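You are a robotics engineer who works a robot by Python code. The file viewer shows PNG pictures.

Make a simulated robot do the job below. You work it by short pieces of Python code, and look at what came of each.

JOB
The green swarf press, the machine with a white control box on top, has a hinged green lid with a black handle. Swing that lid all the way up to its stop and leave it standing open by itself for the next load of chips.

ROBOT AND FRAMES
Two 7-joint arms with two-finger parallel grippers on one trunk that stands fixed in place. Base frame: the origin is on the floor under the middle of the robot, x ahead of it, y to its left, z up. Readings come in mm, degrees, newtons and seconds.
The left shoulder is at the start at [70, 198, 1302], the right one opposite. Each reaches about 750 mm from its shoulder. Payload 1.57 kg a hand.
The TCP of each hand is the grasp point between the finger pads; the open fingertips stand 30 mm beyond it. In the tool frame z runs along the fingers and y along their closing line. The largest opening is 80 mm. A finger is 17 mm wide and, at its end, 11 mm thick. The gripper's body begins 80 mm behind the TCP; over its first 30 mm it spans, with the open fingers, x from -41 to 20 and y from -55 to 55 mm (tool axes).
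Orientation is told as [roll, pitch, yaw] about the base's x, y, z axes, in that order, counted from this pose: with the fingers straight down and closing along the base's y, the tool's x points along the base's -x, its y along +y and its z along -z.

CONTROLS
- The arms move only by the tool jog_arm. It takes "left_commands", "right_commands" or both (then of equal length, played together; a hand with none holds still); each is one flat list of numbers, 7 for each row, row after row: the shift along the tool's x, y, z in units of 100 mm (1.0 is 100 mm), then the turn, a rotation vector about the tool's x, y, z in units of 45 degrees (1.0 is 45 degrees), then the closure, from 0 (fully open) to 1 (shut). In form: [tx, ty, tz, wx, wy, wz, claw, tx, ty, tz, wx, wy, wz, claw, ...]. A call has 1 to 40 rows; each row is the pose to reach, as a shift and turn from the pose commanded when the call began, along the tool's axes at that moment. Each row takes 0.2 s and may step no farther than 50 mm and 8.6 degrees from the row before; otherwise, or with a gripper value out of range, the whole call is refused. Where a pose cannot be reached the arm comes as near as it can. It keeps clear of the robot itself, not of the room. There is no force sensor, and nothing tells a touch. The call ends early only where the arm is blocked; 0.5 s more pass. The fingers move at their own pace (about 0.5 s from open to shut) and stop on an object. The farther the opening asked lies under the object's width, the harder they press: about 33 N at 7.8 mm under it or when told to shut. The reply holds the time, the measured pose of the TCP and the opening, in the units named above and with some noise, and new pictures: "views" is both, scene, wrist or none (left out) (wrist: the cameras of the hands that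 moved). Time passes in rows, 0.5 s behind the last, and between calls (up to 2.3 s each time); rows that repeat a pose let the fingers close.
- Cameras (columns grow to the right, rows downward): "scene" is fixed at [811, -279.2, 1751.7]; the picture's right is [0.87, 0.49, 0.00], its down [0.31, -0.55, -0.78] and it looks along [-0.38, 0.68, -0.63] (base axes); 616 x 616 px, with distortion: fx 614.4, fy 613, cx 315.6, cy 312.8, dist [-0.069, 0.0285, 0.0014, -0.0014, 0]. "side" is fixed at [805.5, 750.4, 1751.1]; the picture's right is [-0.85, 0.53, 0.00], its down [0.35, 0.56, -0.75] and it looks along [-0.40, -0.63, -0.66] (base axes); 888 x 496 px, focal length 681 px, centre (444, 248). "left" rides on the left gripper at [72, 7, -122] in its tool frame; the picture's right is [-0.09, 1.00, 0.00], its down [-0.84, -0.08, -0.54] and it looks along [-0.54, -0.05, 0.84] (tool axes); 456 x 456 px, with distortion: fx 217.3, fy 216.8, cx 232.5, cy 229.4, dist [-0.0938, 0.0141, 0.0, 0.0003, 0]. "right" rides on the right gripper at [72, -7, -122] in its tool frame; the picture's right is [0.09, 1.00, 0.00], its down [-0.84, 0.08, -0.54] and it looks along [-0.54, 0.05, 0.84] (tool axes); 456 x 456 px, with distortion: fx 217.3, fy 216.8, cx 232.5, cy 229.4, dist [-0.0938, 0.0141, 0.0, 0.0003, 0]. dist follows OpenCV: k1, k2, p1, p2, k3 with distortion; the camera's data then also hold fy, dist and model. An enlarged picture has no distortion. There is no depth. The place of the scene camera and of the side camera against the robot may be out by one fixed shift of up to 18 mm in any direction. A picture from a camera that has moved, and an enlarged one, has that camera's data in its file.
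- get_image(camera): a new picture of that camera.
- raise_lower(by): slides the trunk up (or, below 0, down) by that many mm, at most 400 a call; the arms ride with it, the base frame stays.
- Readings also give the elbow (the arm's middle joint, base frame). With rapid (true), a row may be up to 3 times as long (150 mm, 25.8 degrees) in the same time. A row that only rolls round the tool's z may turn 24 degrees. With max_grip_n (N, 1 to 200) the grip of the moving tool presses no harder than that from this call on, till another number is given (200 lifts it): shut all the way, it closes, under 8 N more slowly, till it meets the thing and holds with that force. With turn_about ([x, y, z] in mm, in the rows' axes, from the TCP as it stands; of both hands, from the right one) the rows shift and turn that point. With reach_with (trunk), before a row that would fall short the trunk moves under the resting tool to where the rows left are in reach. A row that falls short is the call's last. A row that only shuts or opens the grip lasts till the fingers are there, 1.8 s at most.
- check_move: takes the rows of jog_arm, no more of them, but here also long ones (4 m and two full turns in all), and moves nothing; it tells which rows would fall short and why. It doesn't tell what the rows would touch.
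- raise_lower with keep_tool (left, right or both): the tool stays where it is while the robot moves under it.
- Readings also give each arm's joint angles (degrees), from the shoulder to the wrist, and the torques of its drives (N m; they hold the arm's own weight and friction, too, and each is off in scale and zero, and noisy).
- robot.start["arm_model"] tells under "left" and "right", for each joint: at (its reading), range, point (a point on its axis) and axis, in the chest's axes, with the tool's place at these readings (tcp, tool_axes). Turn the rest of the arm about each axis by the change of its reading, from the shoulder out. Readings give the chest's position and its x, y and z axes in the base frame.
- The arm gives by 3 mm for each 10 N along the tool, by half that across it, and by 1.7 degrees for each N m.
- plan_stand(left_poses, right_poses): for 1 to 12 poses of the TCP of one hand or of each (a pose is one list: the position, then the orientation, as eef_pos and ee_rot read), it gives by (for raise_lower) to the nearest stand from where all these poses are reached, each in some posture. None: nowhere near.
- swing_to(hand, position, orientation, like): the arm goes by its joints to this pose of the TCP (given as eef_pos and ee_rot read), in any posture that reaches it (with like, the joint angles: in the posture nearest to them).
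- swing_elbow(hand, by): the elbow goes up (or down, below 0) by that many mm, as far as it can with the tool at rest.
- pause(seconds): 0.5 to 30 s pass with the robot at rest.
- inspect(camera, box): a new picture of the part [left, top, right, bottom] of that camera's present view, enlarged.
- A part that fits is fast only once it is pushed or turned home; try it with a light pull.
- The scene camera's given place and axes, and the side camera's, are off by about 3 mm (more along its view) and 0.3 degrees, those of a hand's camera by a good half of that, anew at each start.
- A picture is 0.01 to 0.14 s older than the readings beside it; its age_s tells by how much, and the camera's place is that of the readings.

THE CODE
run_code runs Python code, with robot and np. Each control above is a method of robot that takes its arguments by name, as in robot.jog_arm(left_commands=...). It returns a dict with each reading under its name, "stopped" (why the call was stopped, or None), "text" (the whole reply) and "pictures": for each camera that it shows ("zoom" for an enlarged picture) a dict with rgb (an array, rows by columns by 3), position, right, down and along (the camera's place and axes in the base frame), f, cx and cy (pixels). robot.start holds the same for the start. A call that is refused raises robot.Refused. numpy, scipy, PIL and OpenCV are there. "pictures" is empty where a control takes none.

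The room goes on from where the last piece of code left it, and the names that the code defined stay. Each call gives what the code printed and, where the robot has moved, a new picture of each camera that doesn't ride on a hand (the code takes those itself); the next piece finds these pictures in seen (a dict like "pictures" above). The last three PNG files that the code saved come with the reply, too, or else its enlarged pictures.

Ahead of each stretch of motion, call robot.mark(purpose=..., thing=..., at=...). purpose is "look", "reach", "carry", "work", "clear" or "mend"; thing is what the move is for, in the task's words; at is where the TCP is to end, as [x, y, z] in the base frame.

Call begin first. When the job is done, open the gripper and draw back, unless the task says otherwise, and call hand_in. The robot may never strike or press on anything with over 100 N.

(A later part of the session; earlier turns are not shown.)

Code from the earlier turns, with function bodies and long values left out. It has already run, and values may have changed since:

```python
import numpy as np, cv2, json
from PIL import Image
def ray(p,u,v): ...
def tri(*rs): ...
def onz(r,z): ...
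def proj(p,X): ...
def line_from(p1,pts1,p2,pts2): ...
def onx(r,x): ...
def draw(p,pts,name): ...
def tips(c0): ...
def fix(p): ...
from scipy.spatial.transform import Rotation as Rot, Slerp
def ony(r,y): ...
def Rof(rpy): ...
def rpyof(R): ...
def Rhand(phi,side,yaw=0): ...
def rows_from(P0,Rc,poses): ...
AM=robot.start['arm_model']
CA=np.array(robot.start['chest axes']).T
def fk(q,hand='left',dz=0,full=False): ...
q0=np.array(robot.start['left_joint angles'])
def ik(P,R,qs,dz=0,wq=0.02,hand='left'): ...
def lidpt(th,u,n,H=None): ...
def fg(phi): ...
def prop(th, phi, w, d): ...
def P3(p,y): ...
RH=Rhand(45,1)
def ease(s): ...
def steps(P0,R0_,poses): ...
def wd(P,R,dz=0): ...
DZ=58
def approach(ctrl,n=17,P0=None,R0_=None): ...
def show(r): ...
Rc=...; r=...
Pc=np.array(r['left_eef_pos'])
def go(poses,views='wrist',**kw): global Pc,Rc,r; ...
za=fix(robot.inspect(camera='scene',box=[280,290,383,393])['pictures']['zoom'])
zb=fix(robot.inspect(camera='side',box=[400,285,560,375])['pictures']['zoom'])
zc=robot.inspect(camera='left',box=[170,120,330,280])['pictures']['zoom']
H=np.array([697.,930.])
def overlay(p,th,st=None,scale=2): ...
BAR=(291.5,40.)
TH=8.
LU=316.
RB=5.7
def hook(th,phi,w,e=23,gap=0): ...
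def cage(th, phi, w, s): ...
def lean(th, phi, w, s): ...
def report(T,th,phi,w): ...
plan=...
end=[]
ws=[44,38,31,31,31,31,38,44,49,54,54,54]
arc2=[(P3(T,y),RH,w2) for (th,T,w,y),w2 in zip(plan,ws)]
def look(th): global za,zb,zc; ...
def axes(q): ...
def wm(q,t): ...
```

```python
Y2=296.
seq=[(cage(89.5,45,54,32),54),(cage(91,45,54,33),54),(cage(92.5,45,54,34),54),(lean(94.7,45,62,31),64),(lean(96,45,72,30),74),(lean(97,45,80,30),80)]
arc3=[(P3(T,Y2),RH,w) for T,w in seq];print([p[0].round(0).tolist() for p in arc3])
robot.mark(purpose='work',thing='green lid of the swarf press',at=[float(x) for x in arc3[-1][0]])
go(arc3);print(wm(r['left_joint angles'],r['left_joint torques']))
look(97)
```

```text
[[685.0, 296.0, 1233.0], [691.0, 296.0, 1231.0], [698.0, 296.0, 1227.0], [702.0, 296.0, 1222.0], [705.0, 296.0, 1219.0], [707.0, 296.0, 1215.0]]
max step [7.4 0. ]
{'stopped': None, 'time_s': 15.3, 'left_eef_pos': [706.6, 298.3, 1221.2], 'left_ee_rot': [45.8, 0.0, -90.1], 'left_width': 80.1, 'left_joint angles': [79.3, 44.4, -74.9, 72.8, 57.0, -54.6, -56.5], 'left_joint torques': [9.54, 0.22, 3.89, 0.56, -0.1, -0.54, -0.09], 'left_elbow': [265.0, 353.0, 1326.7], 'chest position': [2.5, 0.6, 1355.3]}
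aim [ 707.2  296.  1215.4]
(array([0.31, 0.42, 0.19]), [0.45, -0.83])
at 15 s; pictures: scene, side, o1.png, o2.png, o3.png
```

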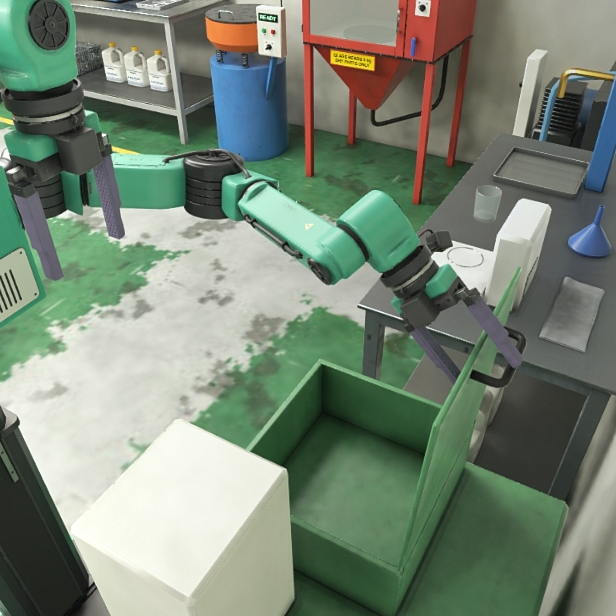

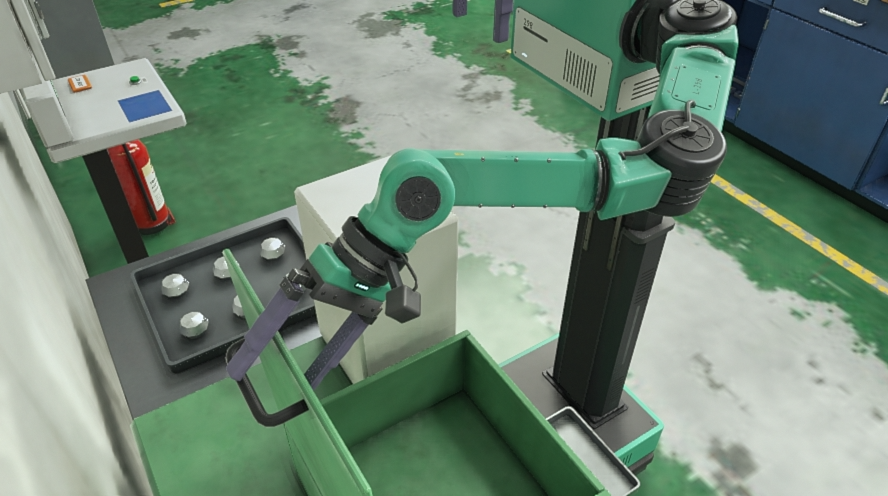

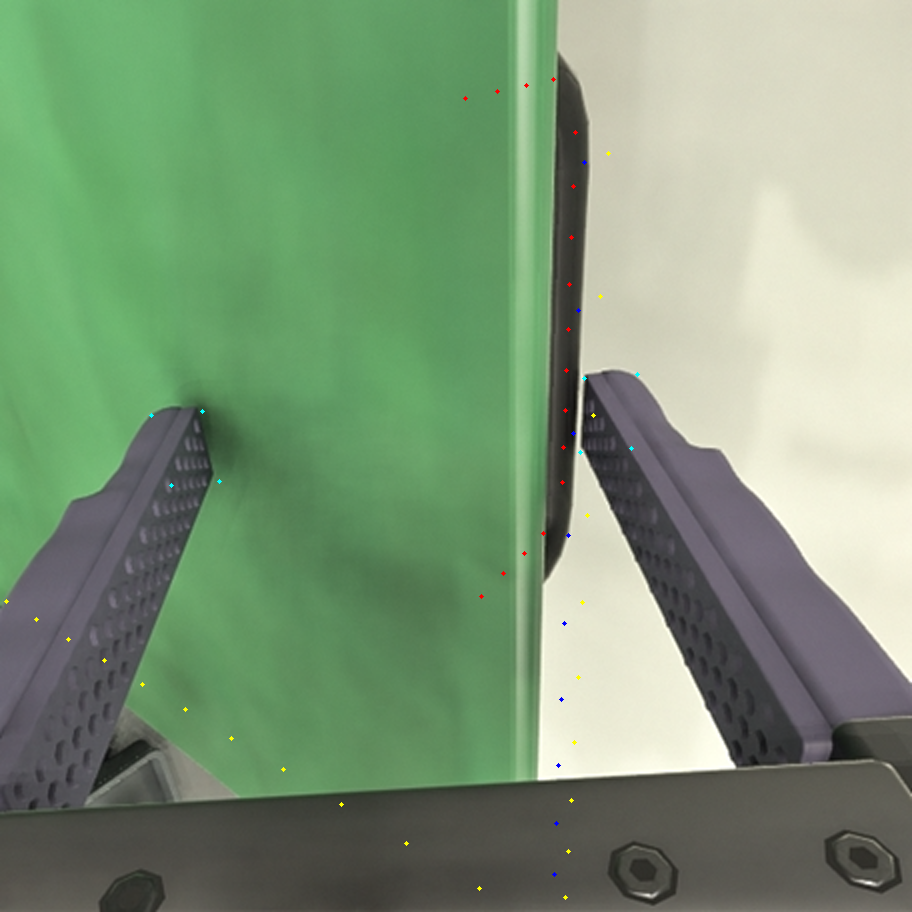

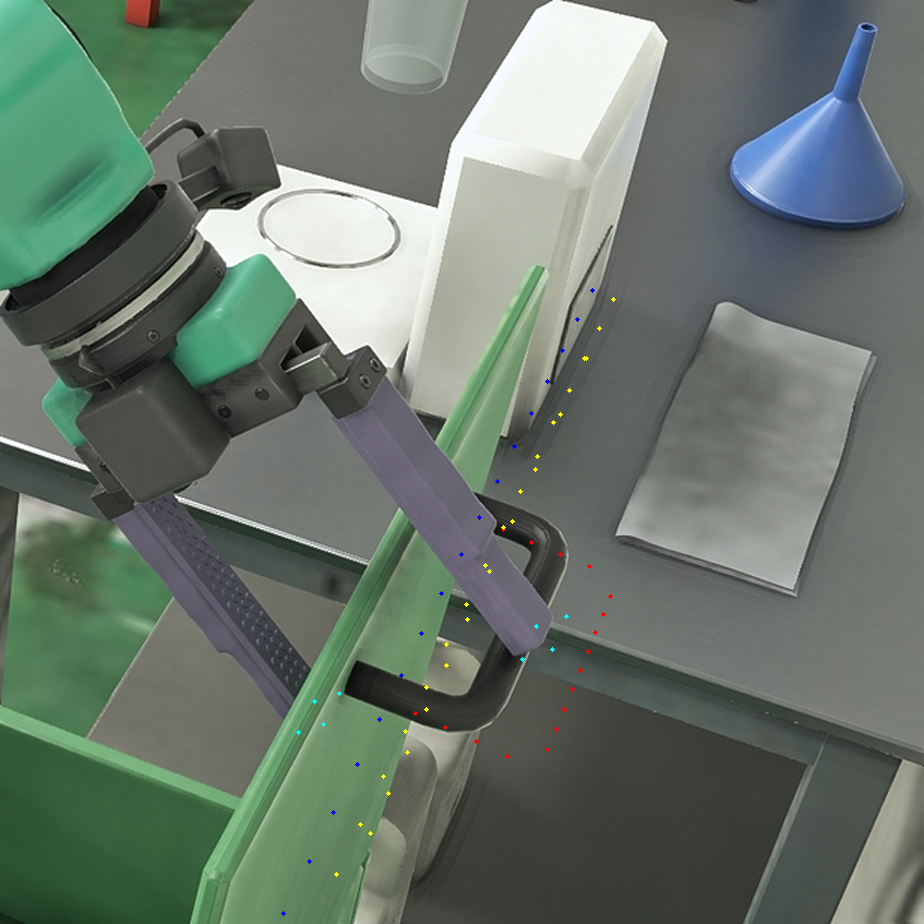

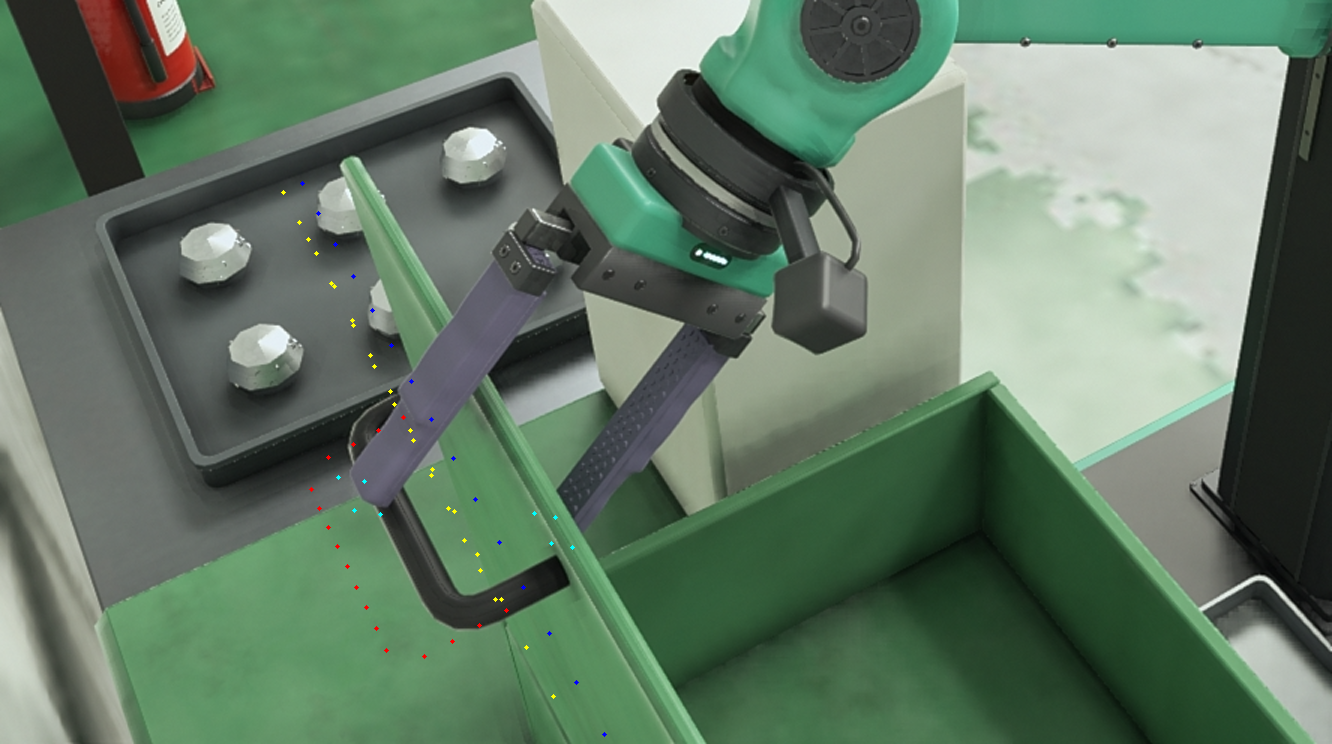

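```python
def lid_angle():
    X,er=None,None
    return X
X=tri(ray(za,213/1.5,875/1.5),ray(zb,351/1.5,161/1.5));print(X)
def ang(X): return np.degrees(np.arctan2(X[2]-H[1],H[0]-X[0]))+np.degrees(4/316)
th=ang(X[0]);print('lid',th)
Tm=np.array(r['left_eef_pos'])[[0,2]]
print('measured',report(Tm,th,44.2,80));print('aim',report(Pc[[0,2]],th,45,80))
zc=robot.inspect(camera='left',box=[230,150,330,250])['pictures']['zoom']
z7=fix(robot.inspect(camera='scene',box=[450,310,553,413])['pictures']['zoom'])
z8=fix(robot.inspect(camera='side',box=[190,330,340,430])['pictures']['zoom'])
Image.fromarray(overlay(zc,th,r,2)).save('o1.png');Image.fromarray(overlay(z7,th,r,1.5)).save('o2.png');Image.fromarray(overlay(z8,th,r,1.5)).save('o3.png')
```

```text
(array([ 706.7,  142.9, 1247.1]), [0.1, 0.1])
lid 92.47737847942192
measured th 92.47737847942192 w 80 corner clr 19.6 overlap 44.2 lower gap -0.8 bar clr 5.7
aim th 92.47737847942192 w 80 corner clr 16.1 overlap 49.0 lower gap -1.0 bar clr 1.4
at 15 s; pictures: o1.png, o2.png, o3.png
```

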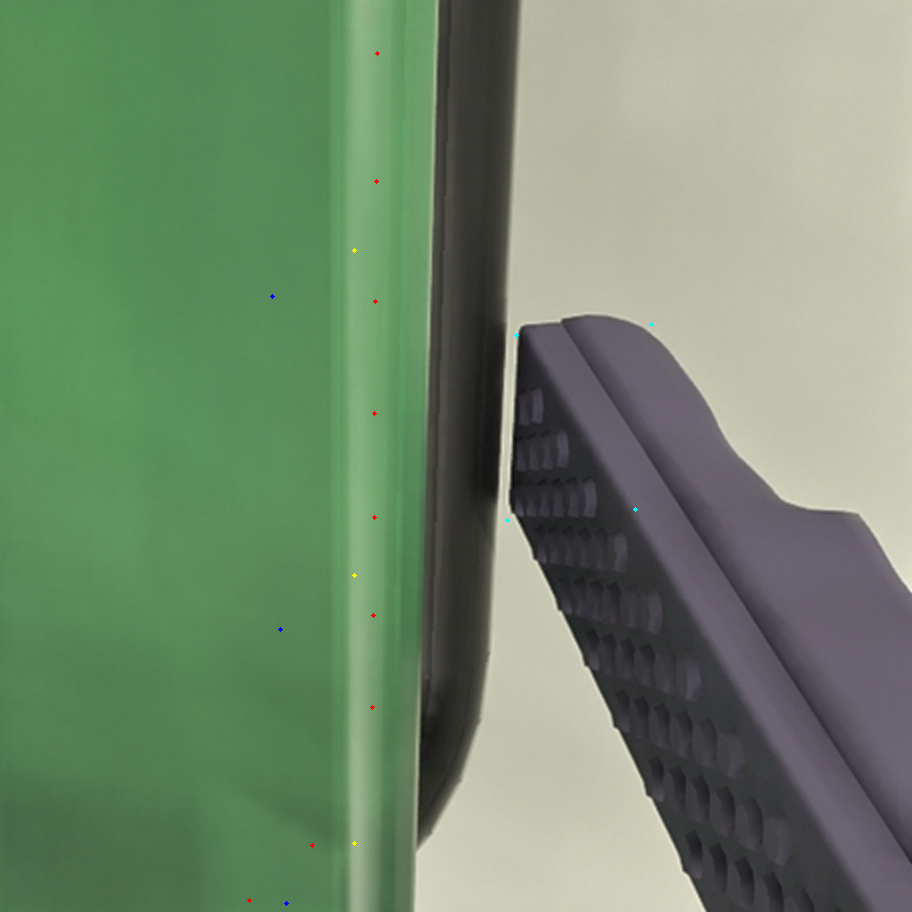

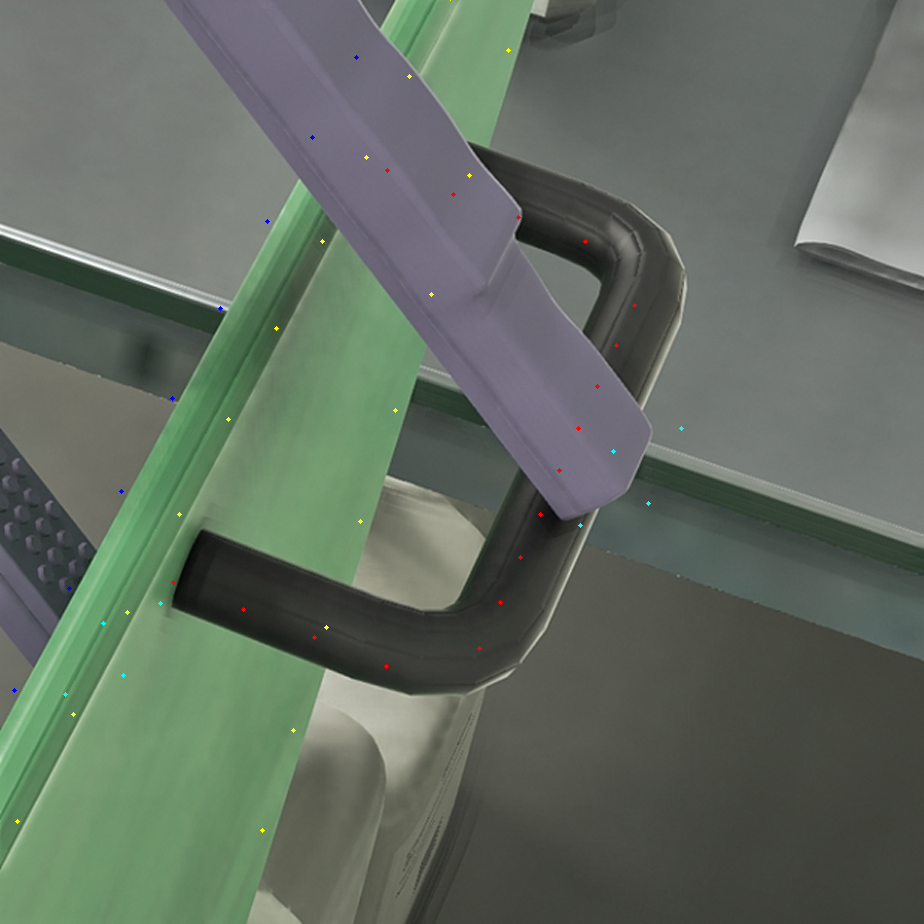

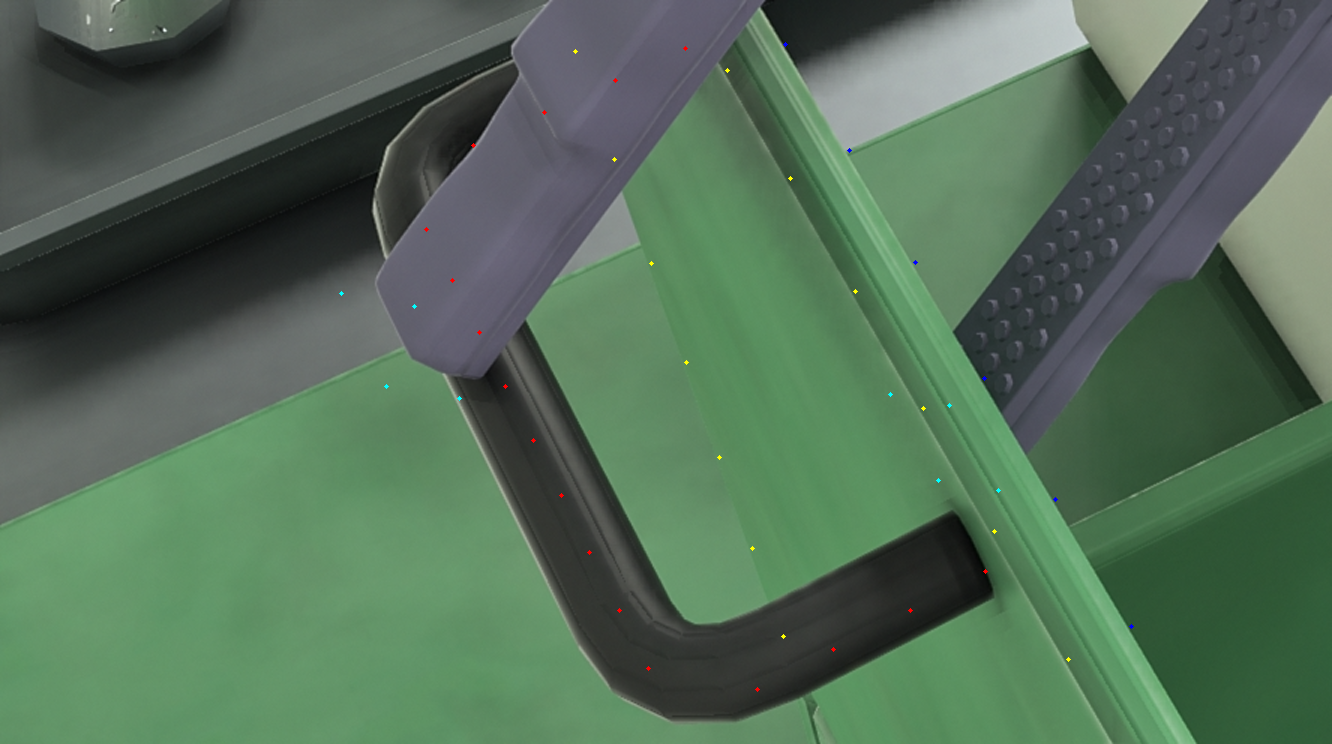

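```python
seq=[(93.2,43,40),(94.5,41,36),(95.8,39.5,34),(96.8,38.5,34)]
arc4=[(P3(cage(t,ph,80,s),Y2),Rhand(ph,1),80) for t,ph,s in seq]
for t,ph,s in seq: print(report(cage(t,ph,80,s),t,ph,80),cage(t,ph,80,s).round(0))
robot.mark(purpose='work',thing='green lid of the swarf press',at=[float(x) for x in arc4[-1][0]])
go(arc4);print(wm(r['left_joint angles'],r['left_joint torques']))
look(96.5)
```

```text
th 93.2 w 80 corner clr 19.5 overlap 40.0 lower gap 0.0 bar clr 8.5 [ 708. 1224.]
th 94.5 w 80 corner clr 17.9 overlap 36.0 lower gap -0.0 bar clr 11.8 [ 712. 1224.]
th 95.8 w 80 corner clr 14.6 overlap 34.0 lower gap 0.0 bar clr 12.4 [ 716. 1222.]
th 96.8 w 80 corner clr 9.7 overlap 34.0 lower gap 0.0 bar clr 10.4 [ 719. 1218.]
max step [8.4 2. ]
{'stopped': None, 'time_s': 16.6, 'left_eef_pos': [718.0, 299.4, 1219.9], 'left_ee_rot': [51.3, 0.0, -89.9], 'left_width': 80.1, 'left_joint angles': [76.7, 44.8, -74.9, 73.3, 50.8, -48.2, -52.6], 'left_joint torques': [13.04, 0.79, 6.75, 1.55, -1.1, 0.78, 0.02], 'left_elbow': [262.4, 353.5, 1316.9], 'chest position': [3.1, 1.4, 1355.9]}
aim [ 718.7  296.  1217.6]
(array([ 0.43, -1.53,  0.56]), [0.45, -0.79])
at 17 s; pictures: scene, side, o1.png, o2.png, o3.png
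```

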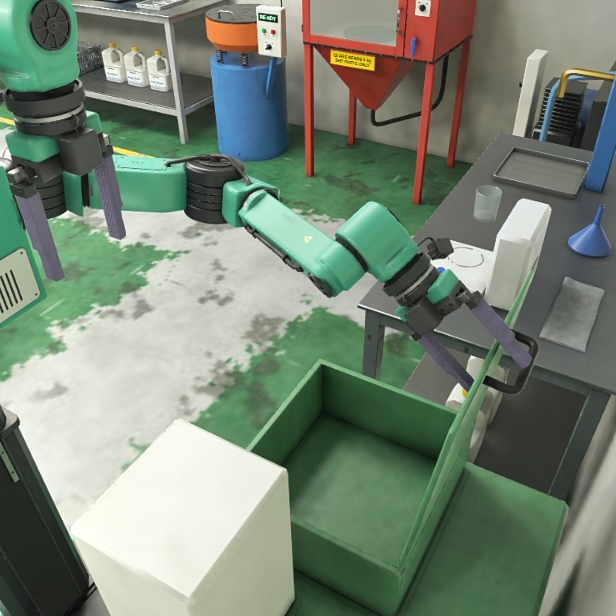

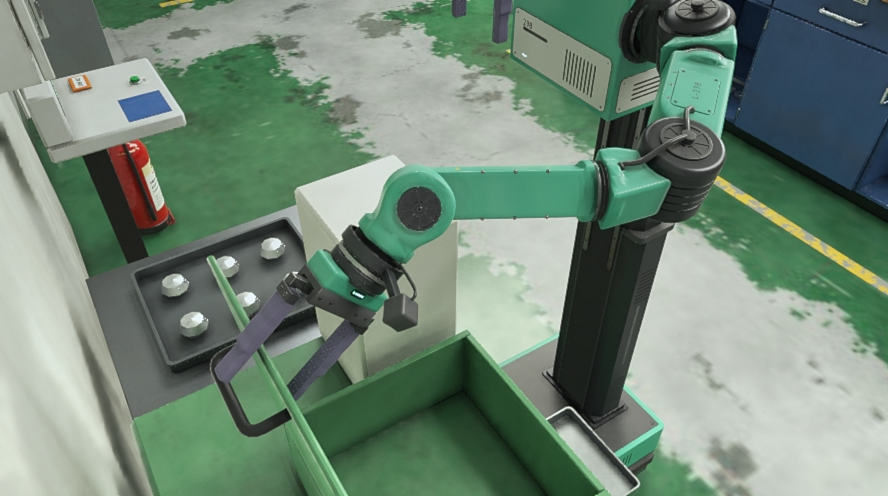

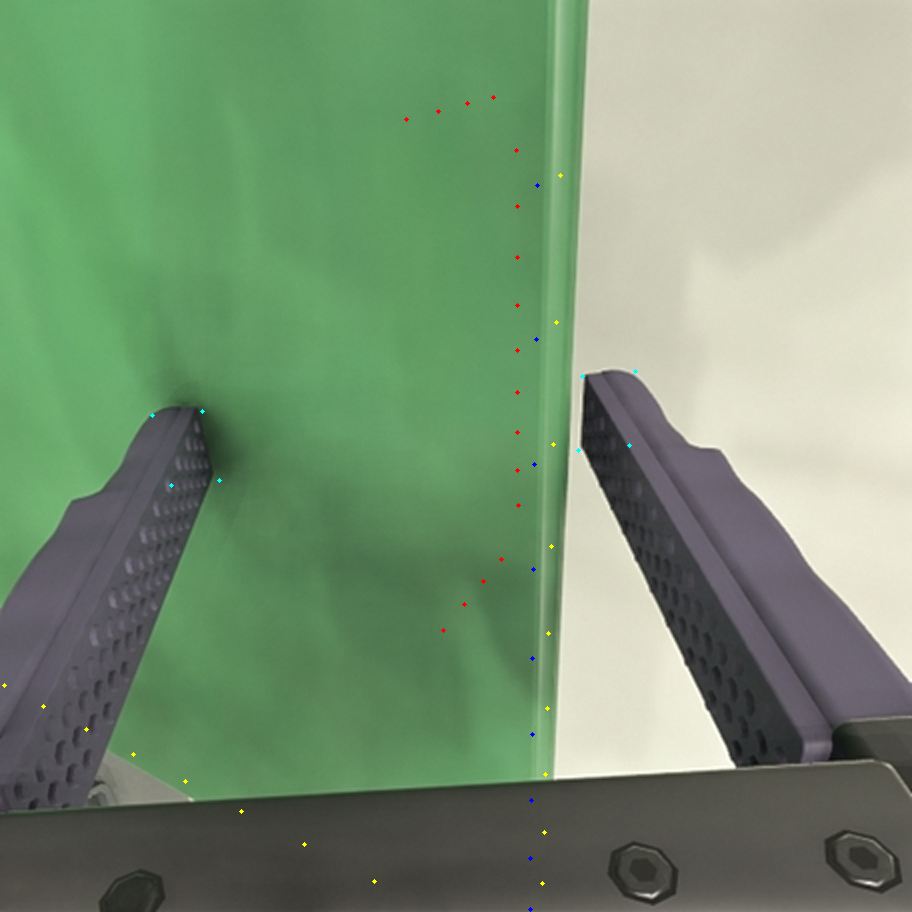

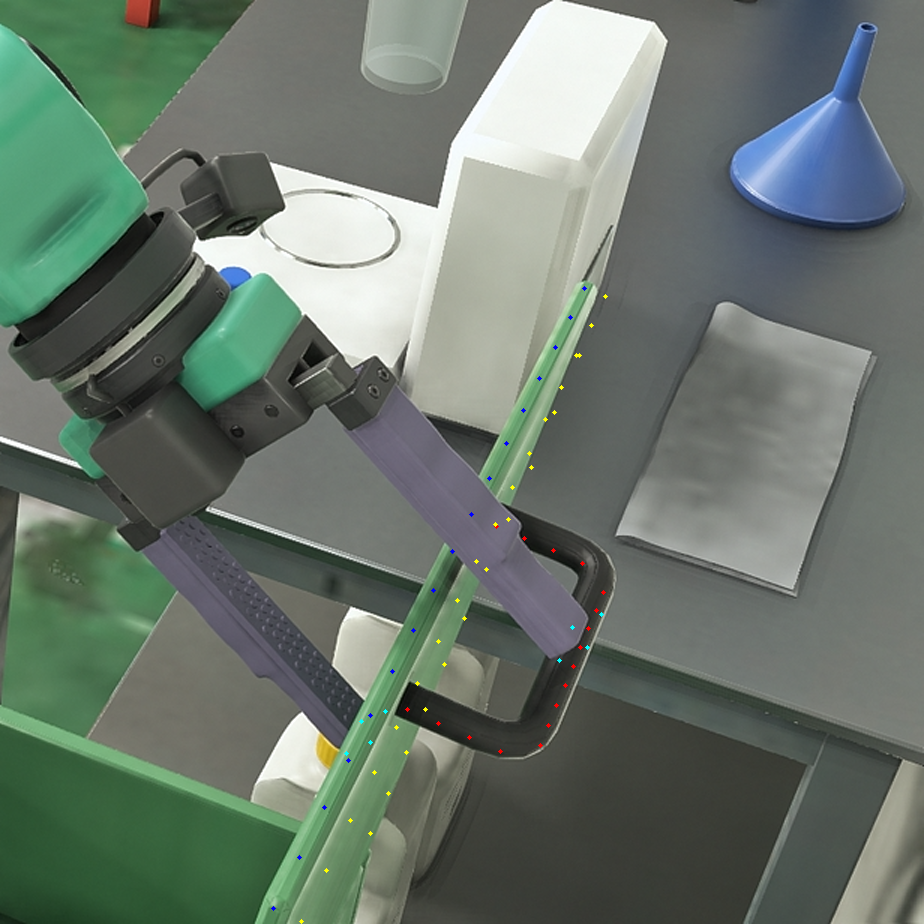

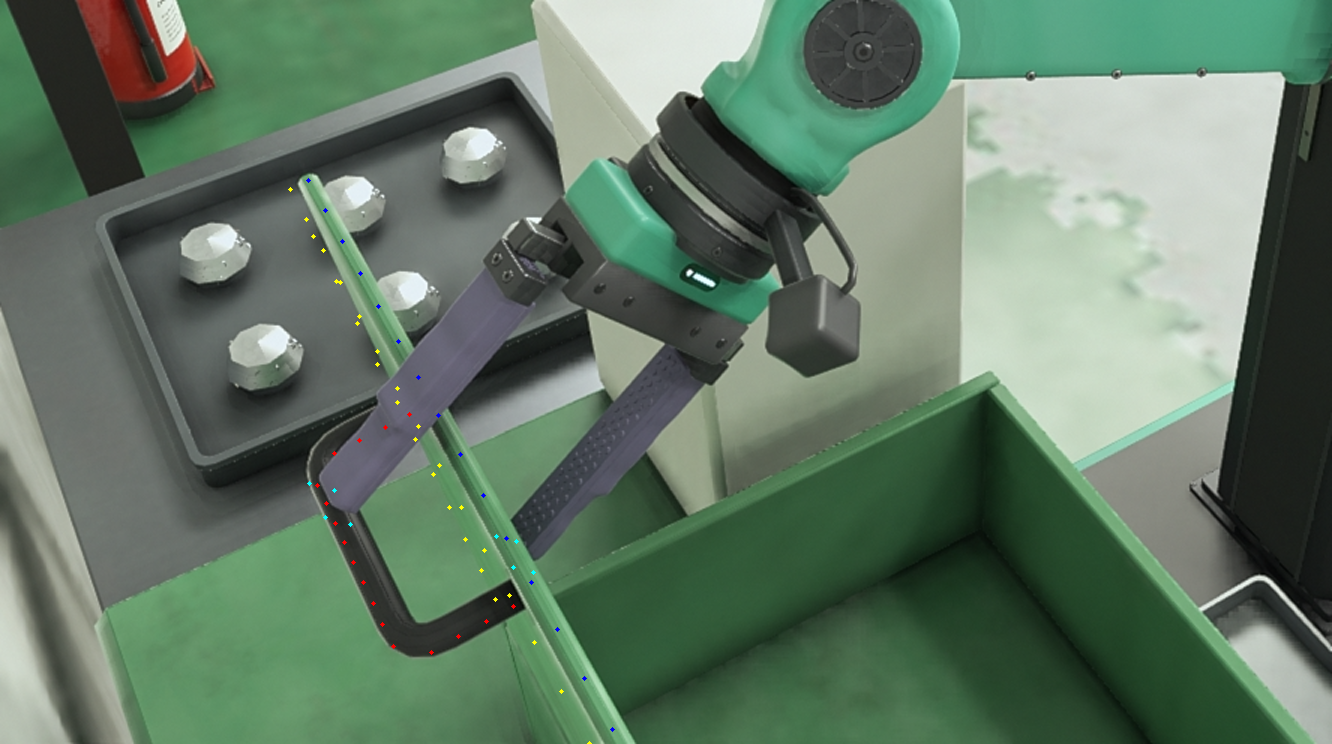

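```python
def angle_side(p,u,v):
    X=ony(ray(p,u,v),142.9);return round(float(ang(X)),2),X
print('before',angle_side(zb,308/1.5,178/1.5))
seq=[(97.8,38.5,33),(99.2,38.5,32),(100.3,38.5,31),(101,38.5,30)]
arc5=[(P3(cage(t,ph,80,s),Y2),Rhand(ph,1),80) for t,ph,s in seq]
for t,ph,s in seq: print(report(cage(t,ph,80,s),t,ph,80),cage(t,ph,80,s).round(0))
robot.mark(purpose='work',thing='green lid of the swarf press',at=[float(x) for x in arc5[-1][0]])
go(arc5);print(wm(r['left_joint angles'],r['left_joint torques']))
look(100)
```

```text
before (95.74, array([ 724.8,  142.9, 1246.5]))
th 97.8 w 80 corner clr 8.8 overlap 33.0 lower gap 0.0 bar clr 11.1 [ 723. 1217.]
th 99.2 w 80 corner clr 6.6 overlap 32.0 lower gap 0.0 bar clr 11.4 [ 728. 1215.]
th 100.3 w 80 corner clr 5.3 overlap 31.0 lower gap 0.0 bar clr 12.0 [ 733. 1213.]
th 101 w 80 corner clr 5.0 overlap 30.0 lower gap -0.0 bar clr 13.0 [ 736. 1213.]
max step [5.9 0. ]
{'stopped': None, 'time_s': 17.7, 'left_eef_pos': [734.8, 297.5, 1216.0], 'left_ee_rot': [51.3, -0.1, -89.9], 'left_width': 80.1, 'left_joint angles': [77.7, 40.0, -75.2, 65.1, 52.9, -46.3, -56.3], 'left_joint torques': [14.2, 0.78, 6.47, 0.63, -1.33, 0.92, -0.08], 'left_elbow': [272.8, 336.2, 1318.0], 'chest position': [2.7, 1.0, 1355.9]}
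aim [ 735.5  296.  1212.8]
(array([ 0.66, -1.74,  0.7 ]), [0.4, -0.83])
at 18 s; pictures: scene, side, o1.png, o2.png, o3.png
```

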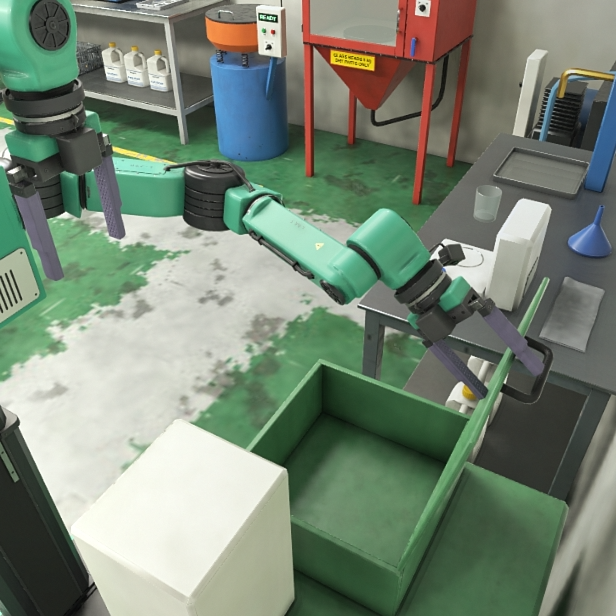

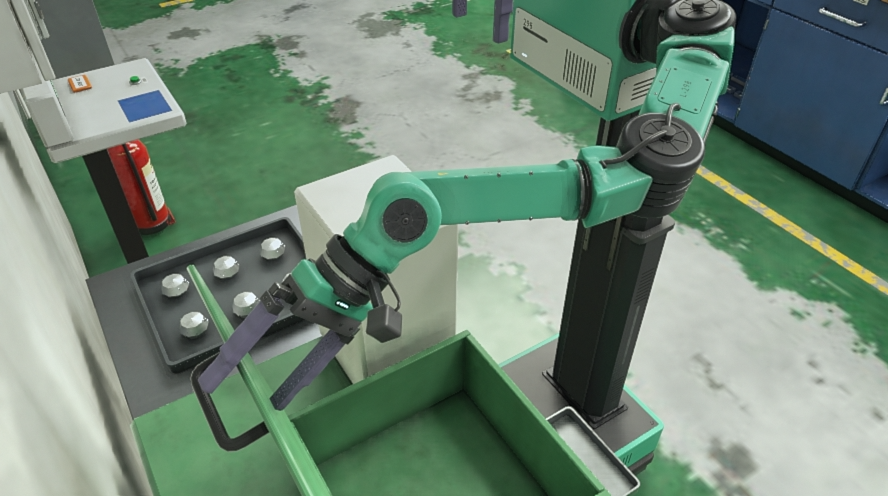

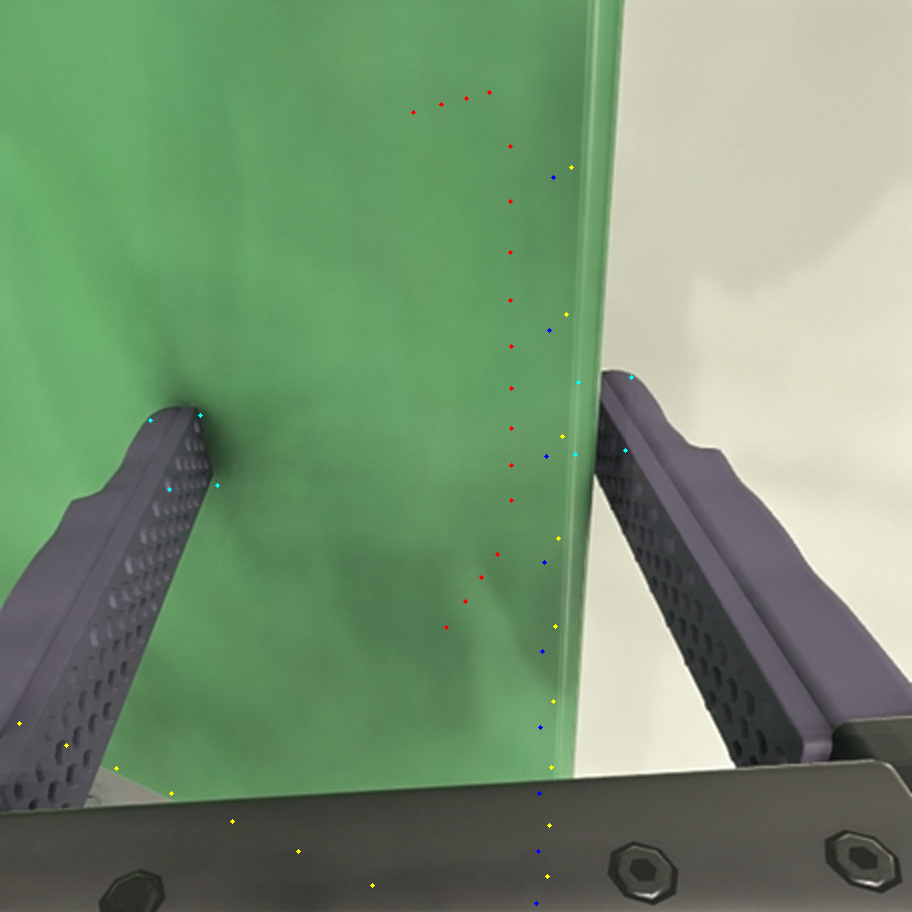

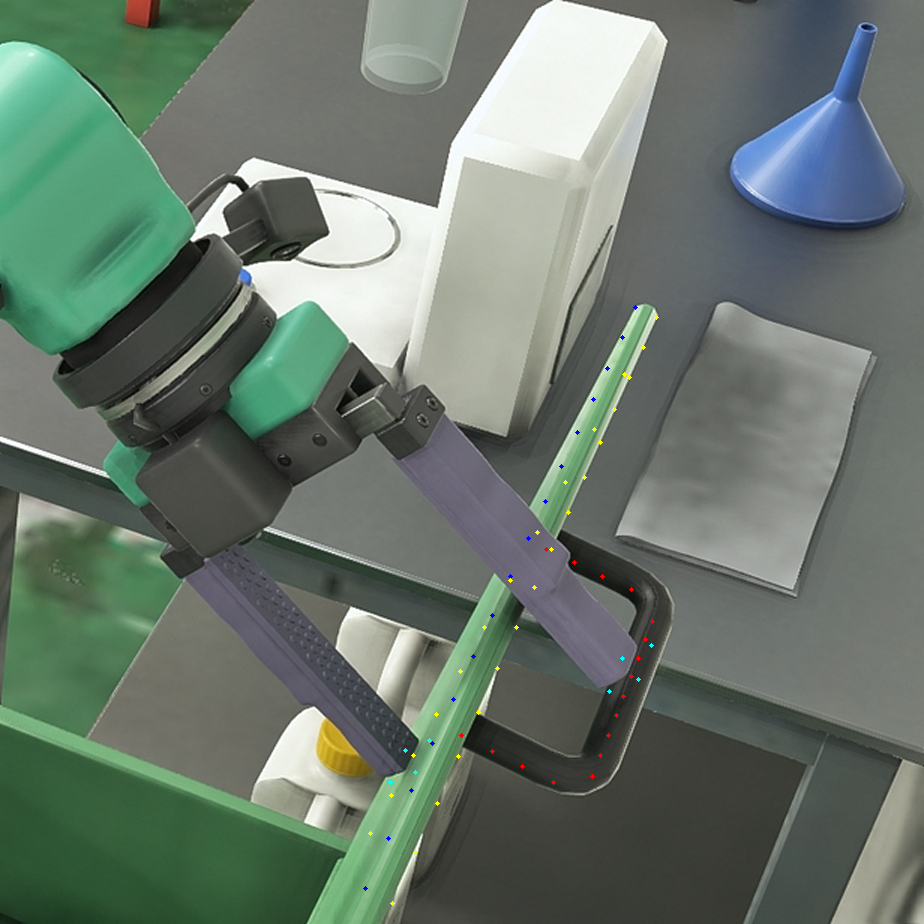

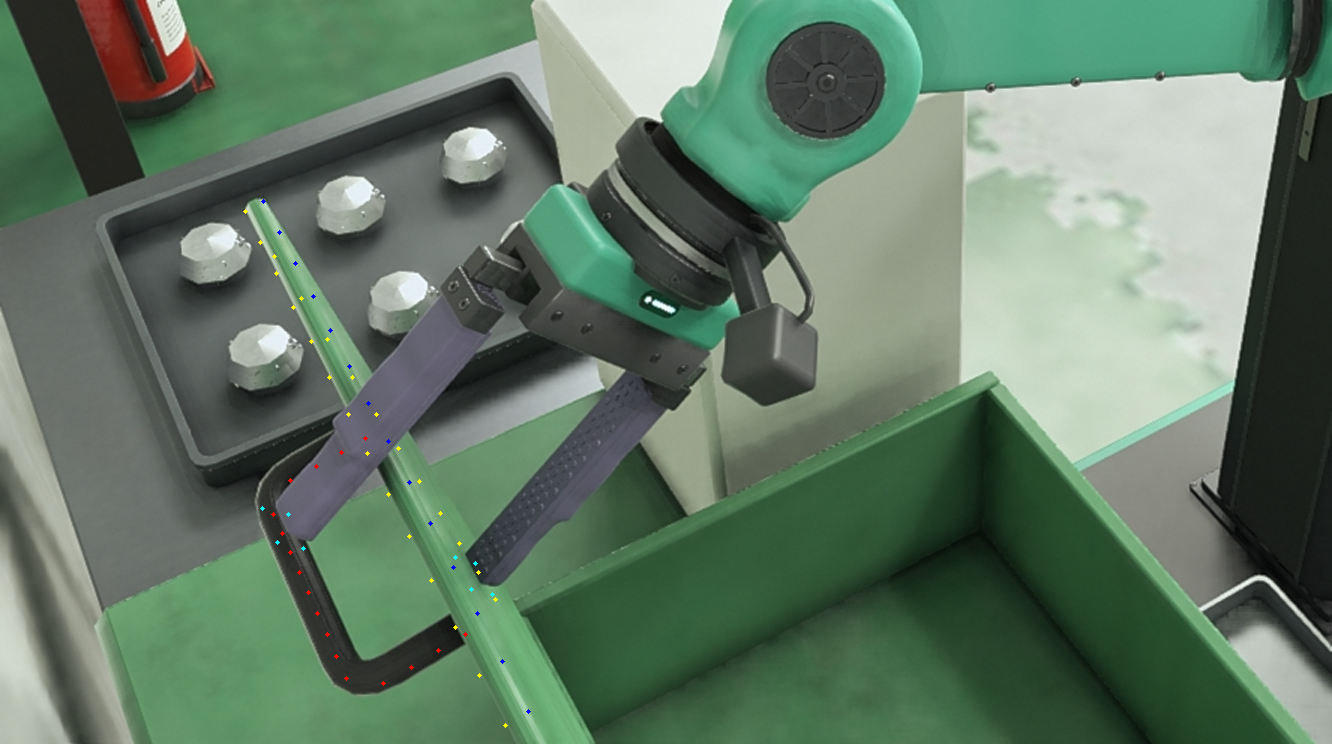

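```python
print('before',angle_side(zb,256/1.5,204/1.5))
seq=[(102,38.5,28),(103.2,38.5,26),(104,38.5,24.5),(104.5,38.5,24)]
arc6=[(P3(cage(t,ph,80,s),Y2),Rhand(ph,1),80) for t,ph,s in seq]
for t,ph,s in seq: print(report(cage(t,ph,80,s),t,ph,80),cage(t,ph,80,s).round(0))
robot.mark(purpose='work',thing='green lid of the swarf press',at=[float(x) for x in arc6[-1][0]])
go(arc6);print(wm(r['left_joint angles'],r['left_joint torques']))
look(103.4)
```

```text
before (99.8, array([ 747. ,  142.9, 1243. ]))
th 102 w 80 corner clr 5.9 overlap 28.0 lower gap 0.0 bar clr 15.5 [ 740. 1214.]
th 103.2 w 80 corner clr 6.3 overlap 26.0 lower gap -0.0 bar clr 17.8 [ 745. 1214.]
th 104 w 80 corner clr 6.9 overlap 24.5 lower gap 0.0 bar clr 19.7 [ 749. 1214.]
th 104.5 w 80 corner clr 6.4 overlap 24.0 lower gap 0.0 bar clr 20.1 [ 751. 1213.]
max step [5.1 0. ]
{'stopped': None, 'time_s': 18.9, 'left_eef_pos': [737.4, 297.7, 1214.3], 'left_ee_rot': [49.2, -0.1, -90.1], 'left_width': 80.2, 'left_joint angles': [79.8, 34.7, -75.4, 56.1, 57.6, -47.3, -62.1], 'left_joint torques': [21.58, 0.36, 9.11, 1.06, -3.14, 4.61, -0.14], 'left_elbow': [288.6, 319.4, 1325.7], 'chest position': [-5.4, 0.7, 1353.9]}
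aim [ 750.5  296.  1213.4]
(array([ 1.1 , -6.01,  1.05]), [0.34, -0.88])
at 19 s; pictures: scene, side, o1.png, o2.png, o3.png
```

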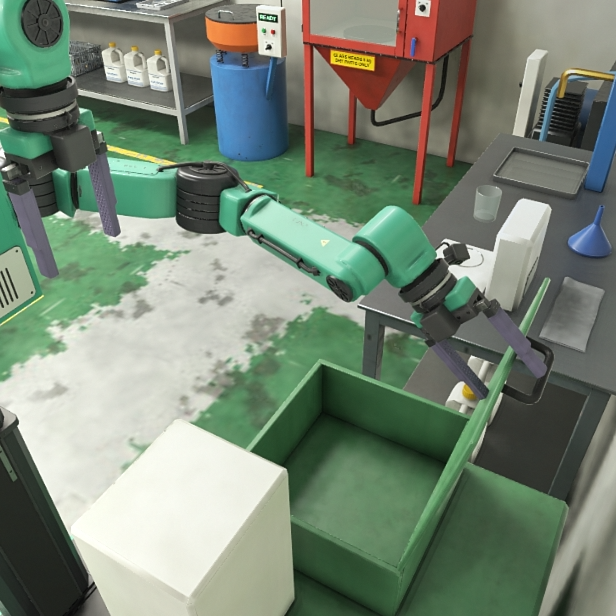

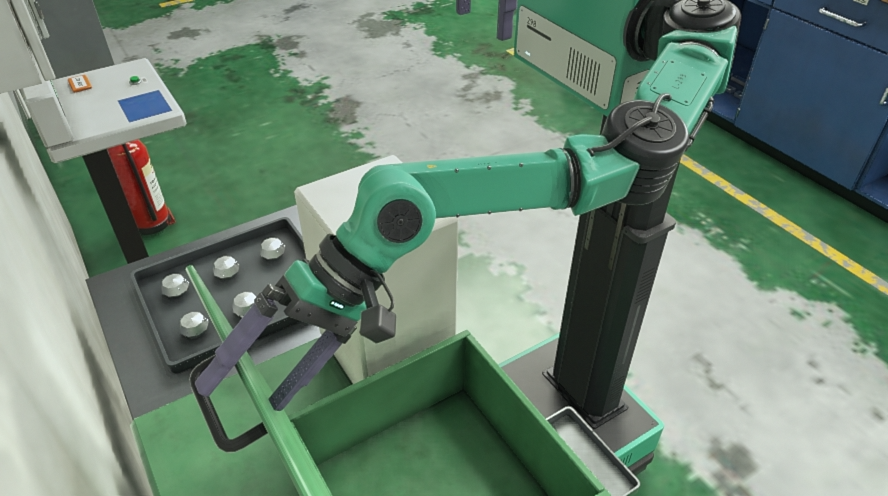

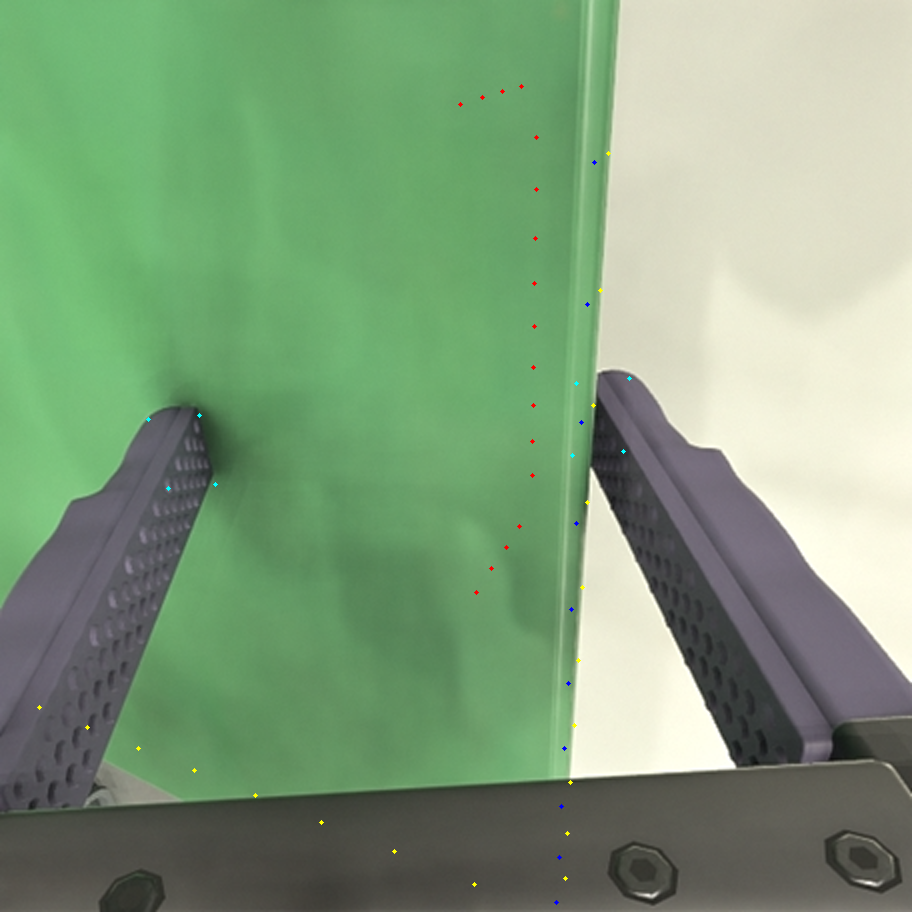

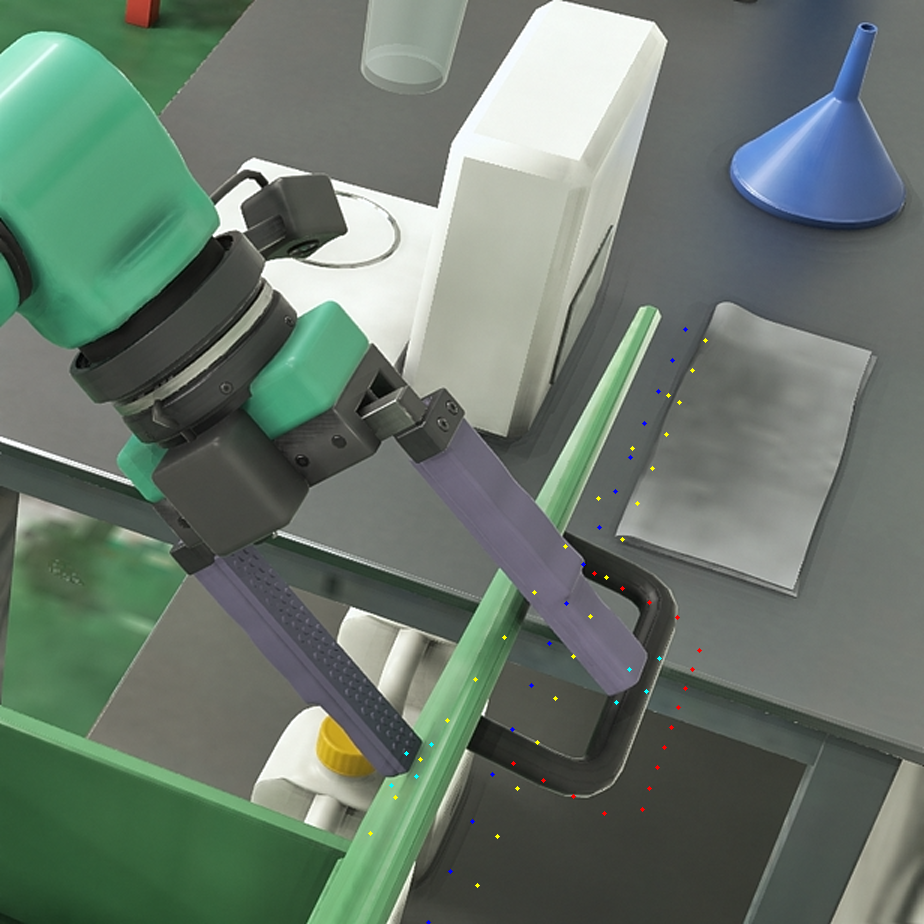

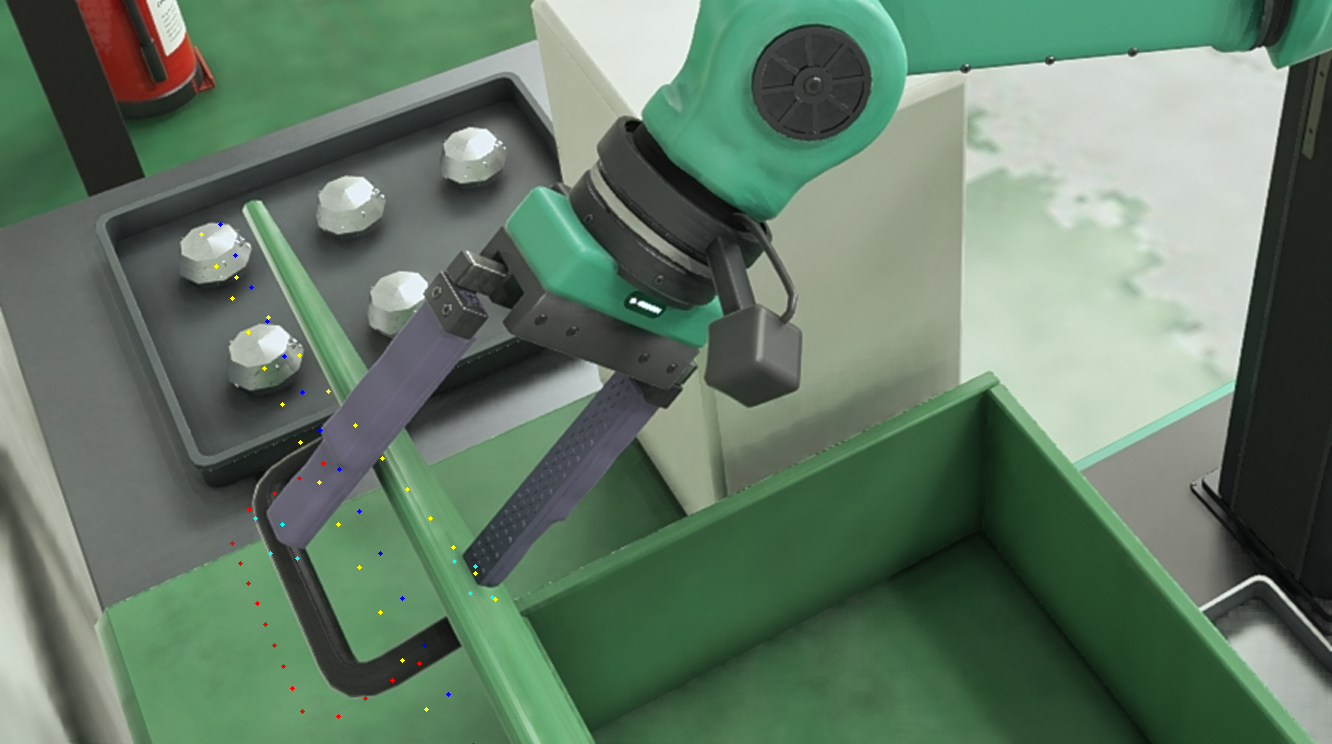

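```python
print('now',angle_side(zb,254/1.5,205/1.5))
pts=[(742,1217),(729,1229),(708,1247),(681,1266),(650,1280),(620,1288),(597,1291),(585,1292)]
for p in pts[:5]: print(report(np.array(p,float),100,38.5,80))
back=[(P3(p,Y2),Rhand(38.5,1),80) for p in pts]
ck=robot.check_move(left_commands=rows_from(Pc,Rc,back))['text'].split('\n')[0];print(ck)
if 'fall short' not in ck:
    robot.mark(purpose='clear',thing='green lid of the swarf press',at=[float(x) for x in back[-1][0]])
    go(back);print(wm(r['left_joint angles'],r['left_joint torques']))
    look(100)
```

```text
now (99.95, array([ 747.8,  142.9, 1242.9]))
th 100 w 80 corner clr 14.9 overlap 37.3 lower gap -9.8 bar clr 14.1
th 100 w 80 corner clr 16.2 overlap 19.7 lower gap 5.1 bar clr 27.2
th 100 w 80 corner clr 17.2 overlap -7.9 lower gap 28.9 bar clr 52.5
th 100 w 80 corner clr 15.3 overlap -40.9 lower gap 58.8 bar clr 83.8
th 100 w 80 corner clr 6.9 overlap -73.9 lower gap 91.8 bar clr 115.4
every row is in reach
max step [34.  0.]
{'stopped': None, 'time_s': 21.0, 'left_eef_pos': [585.5, 298.3, 1292.7], 'left_ee_rot': [51.7, 0.1, -90.0], 'left_width': 80.1, 'left_joint angles': [76.9, 73.4, -68.8, 117.1, 53.3, -62.3, -40.5], 'left_joint torques': [9.46, 0.73, 7.74, -0.1, -1.07, 0.32, -0.09], 'left_elbow': [168.2, 430.2, 1344.7], 'chest position': [3.7, 1.7, 1354.9]}
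aim [ 585.  296. 1292.]
(array([ 0.39, -1.09,  0.34]), [0.67, -0.65])
at 21 s; pictures: scene, side, o1.png, o2.png, o3.png
```

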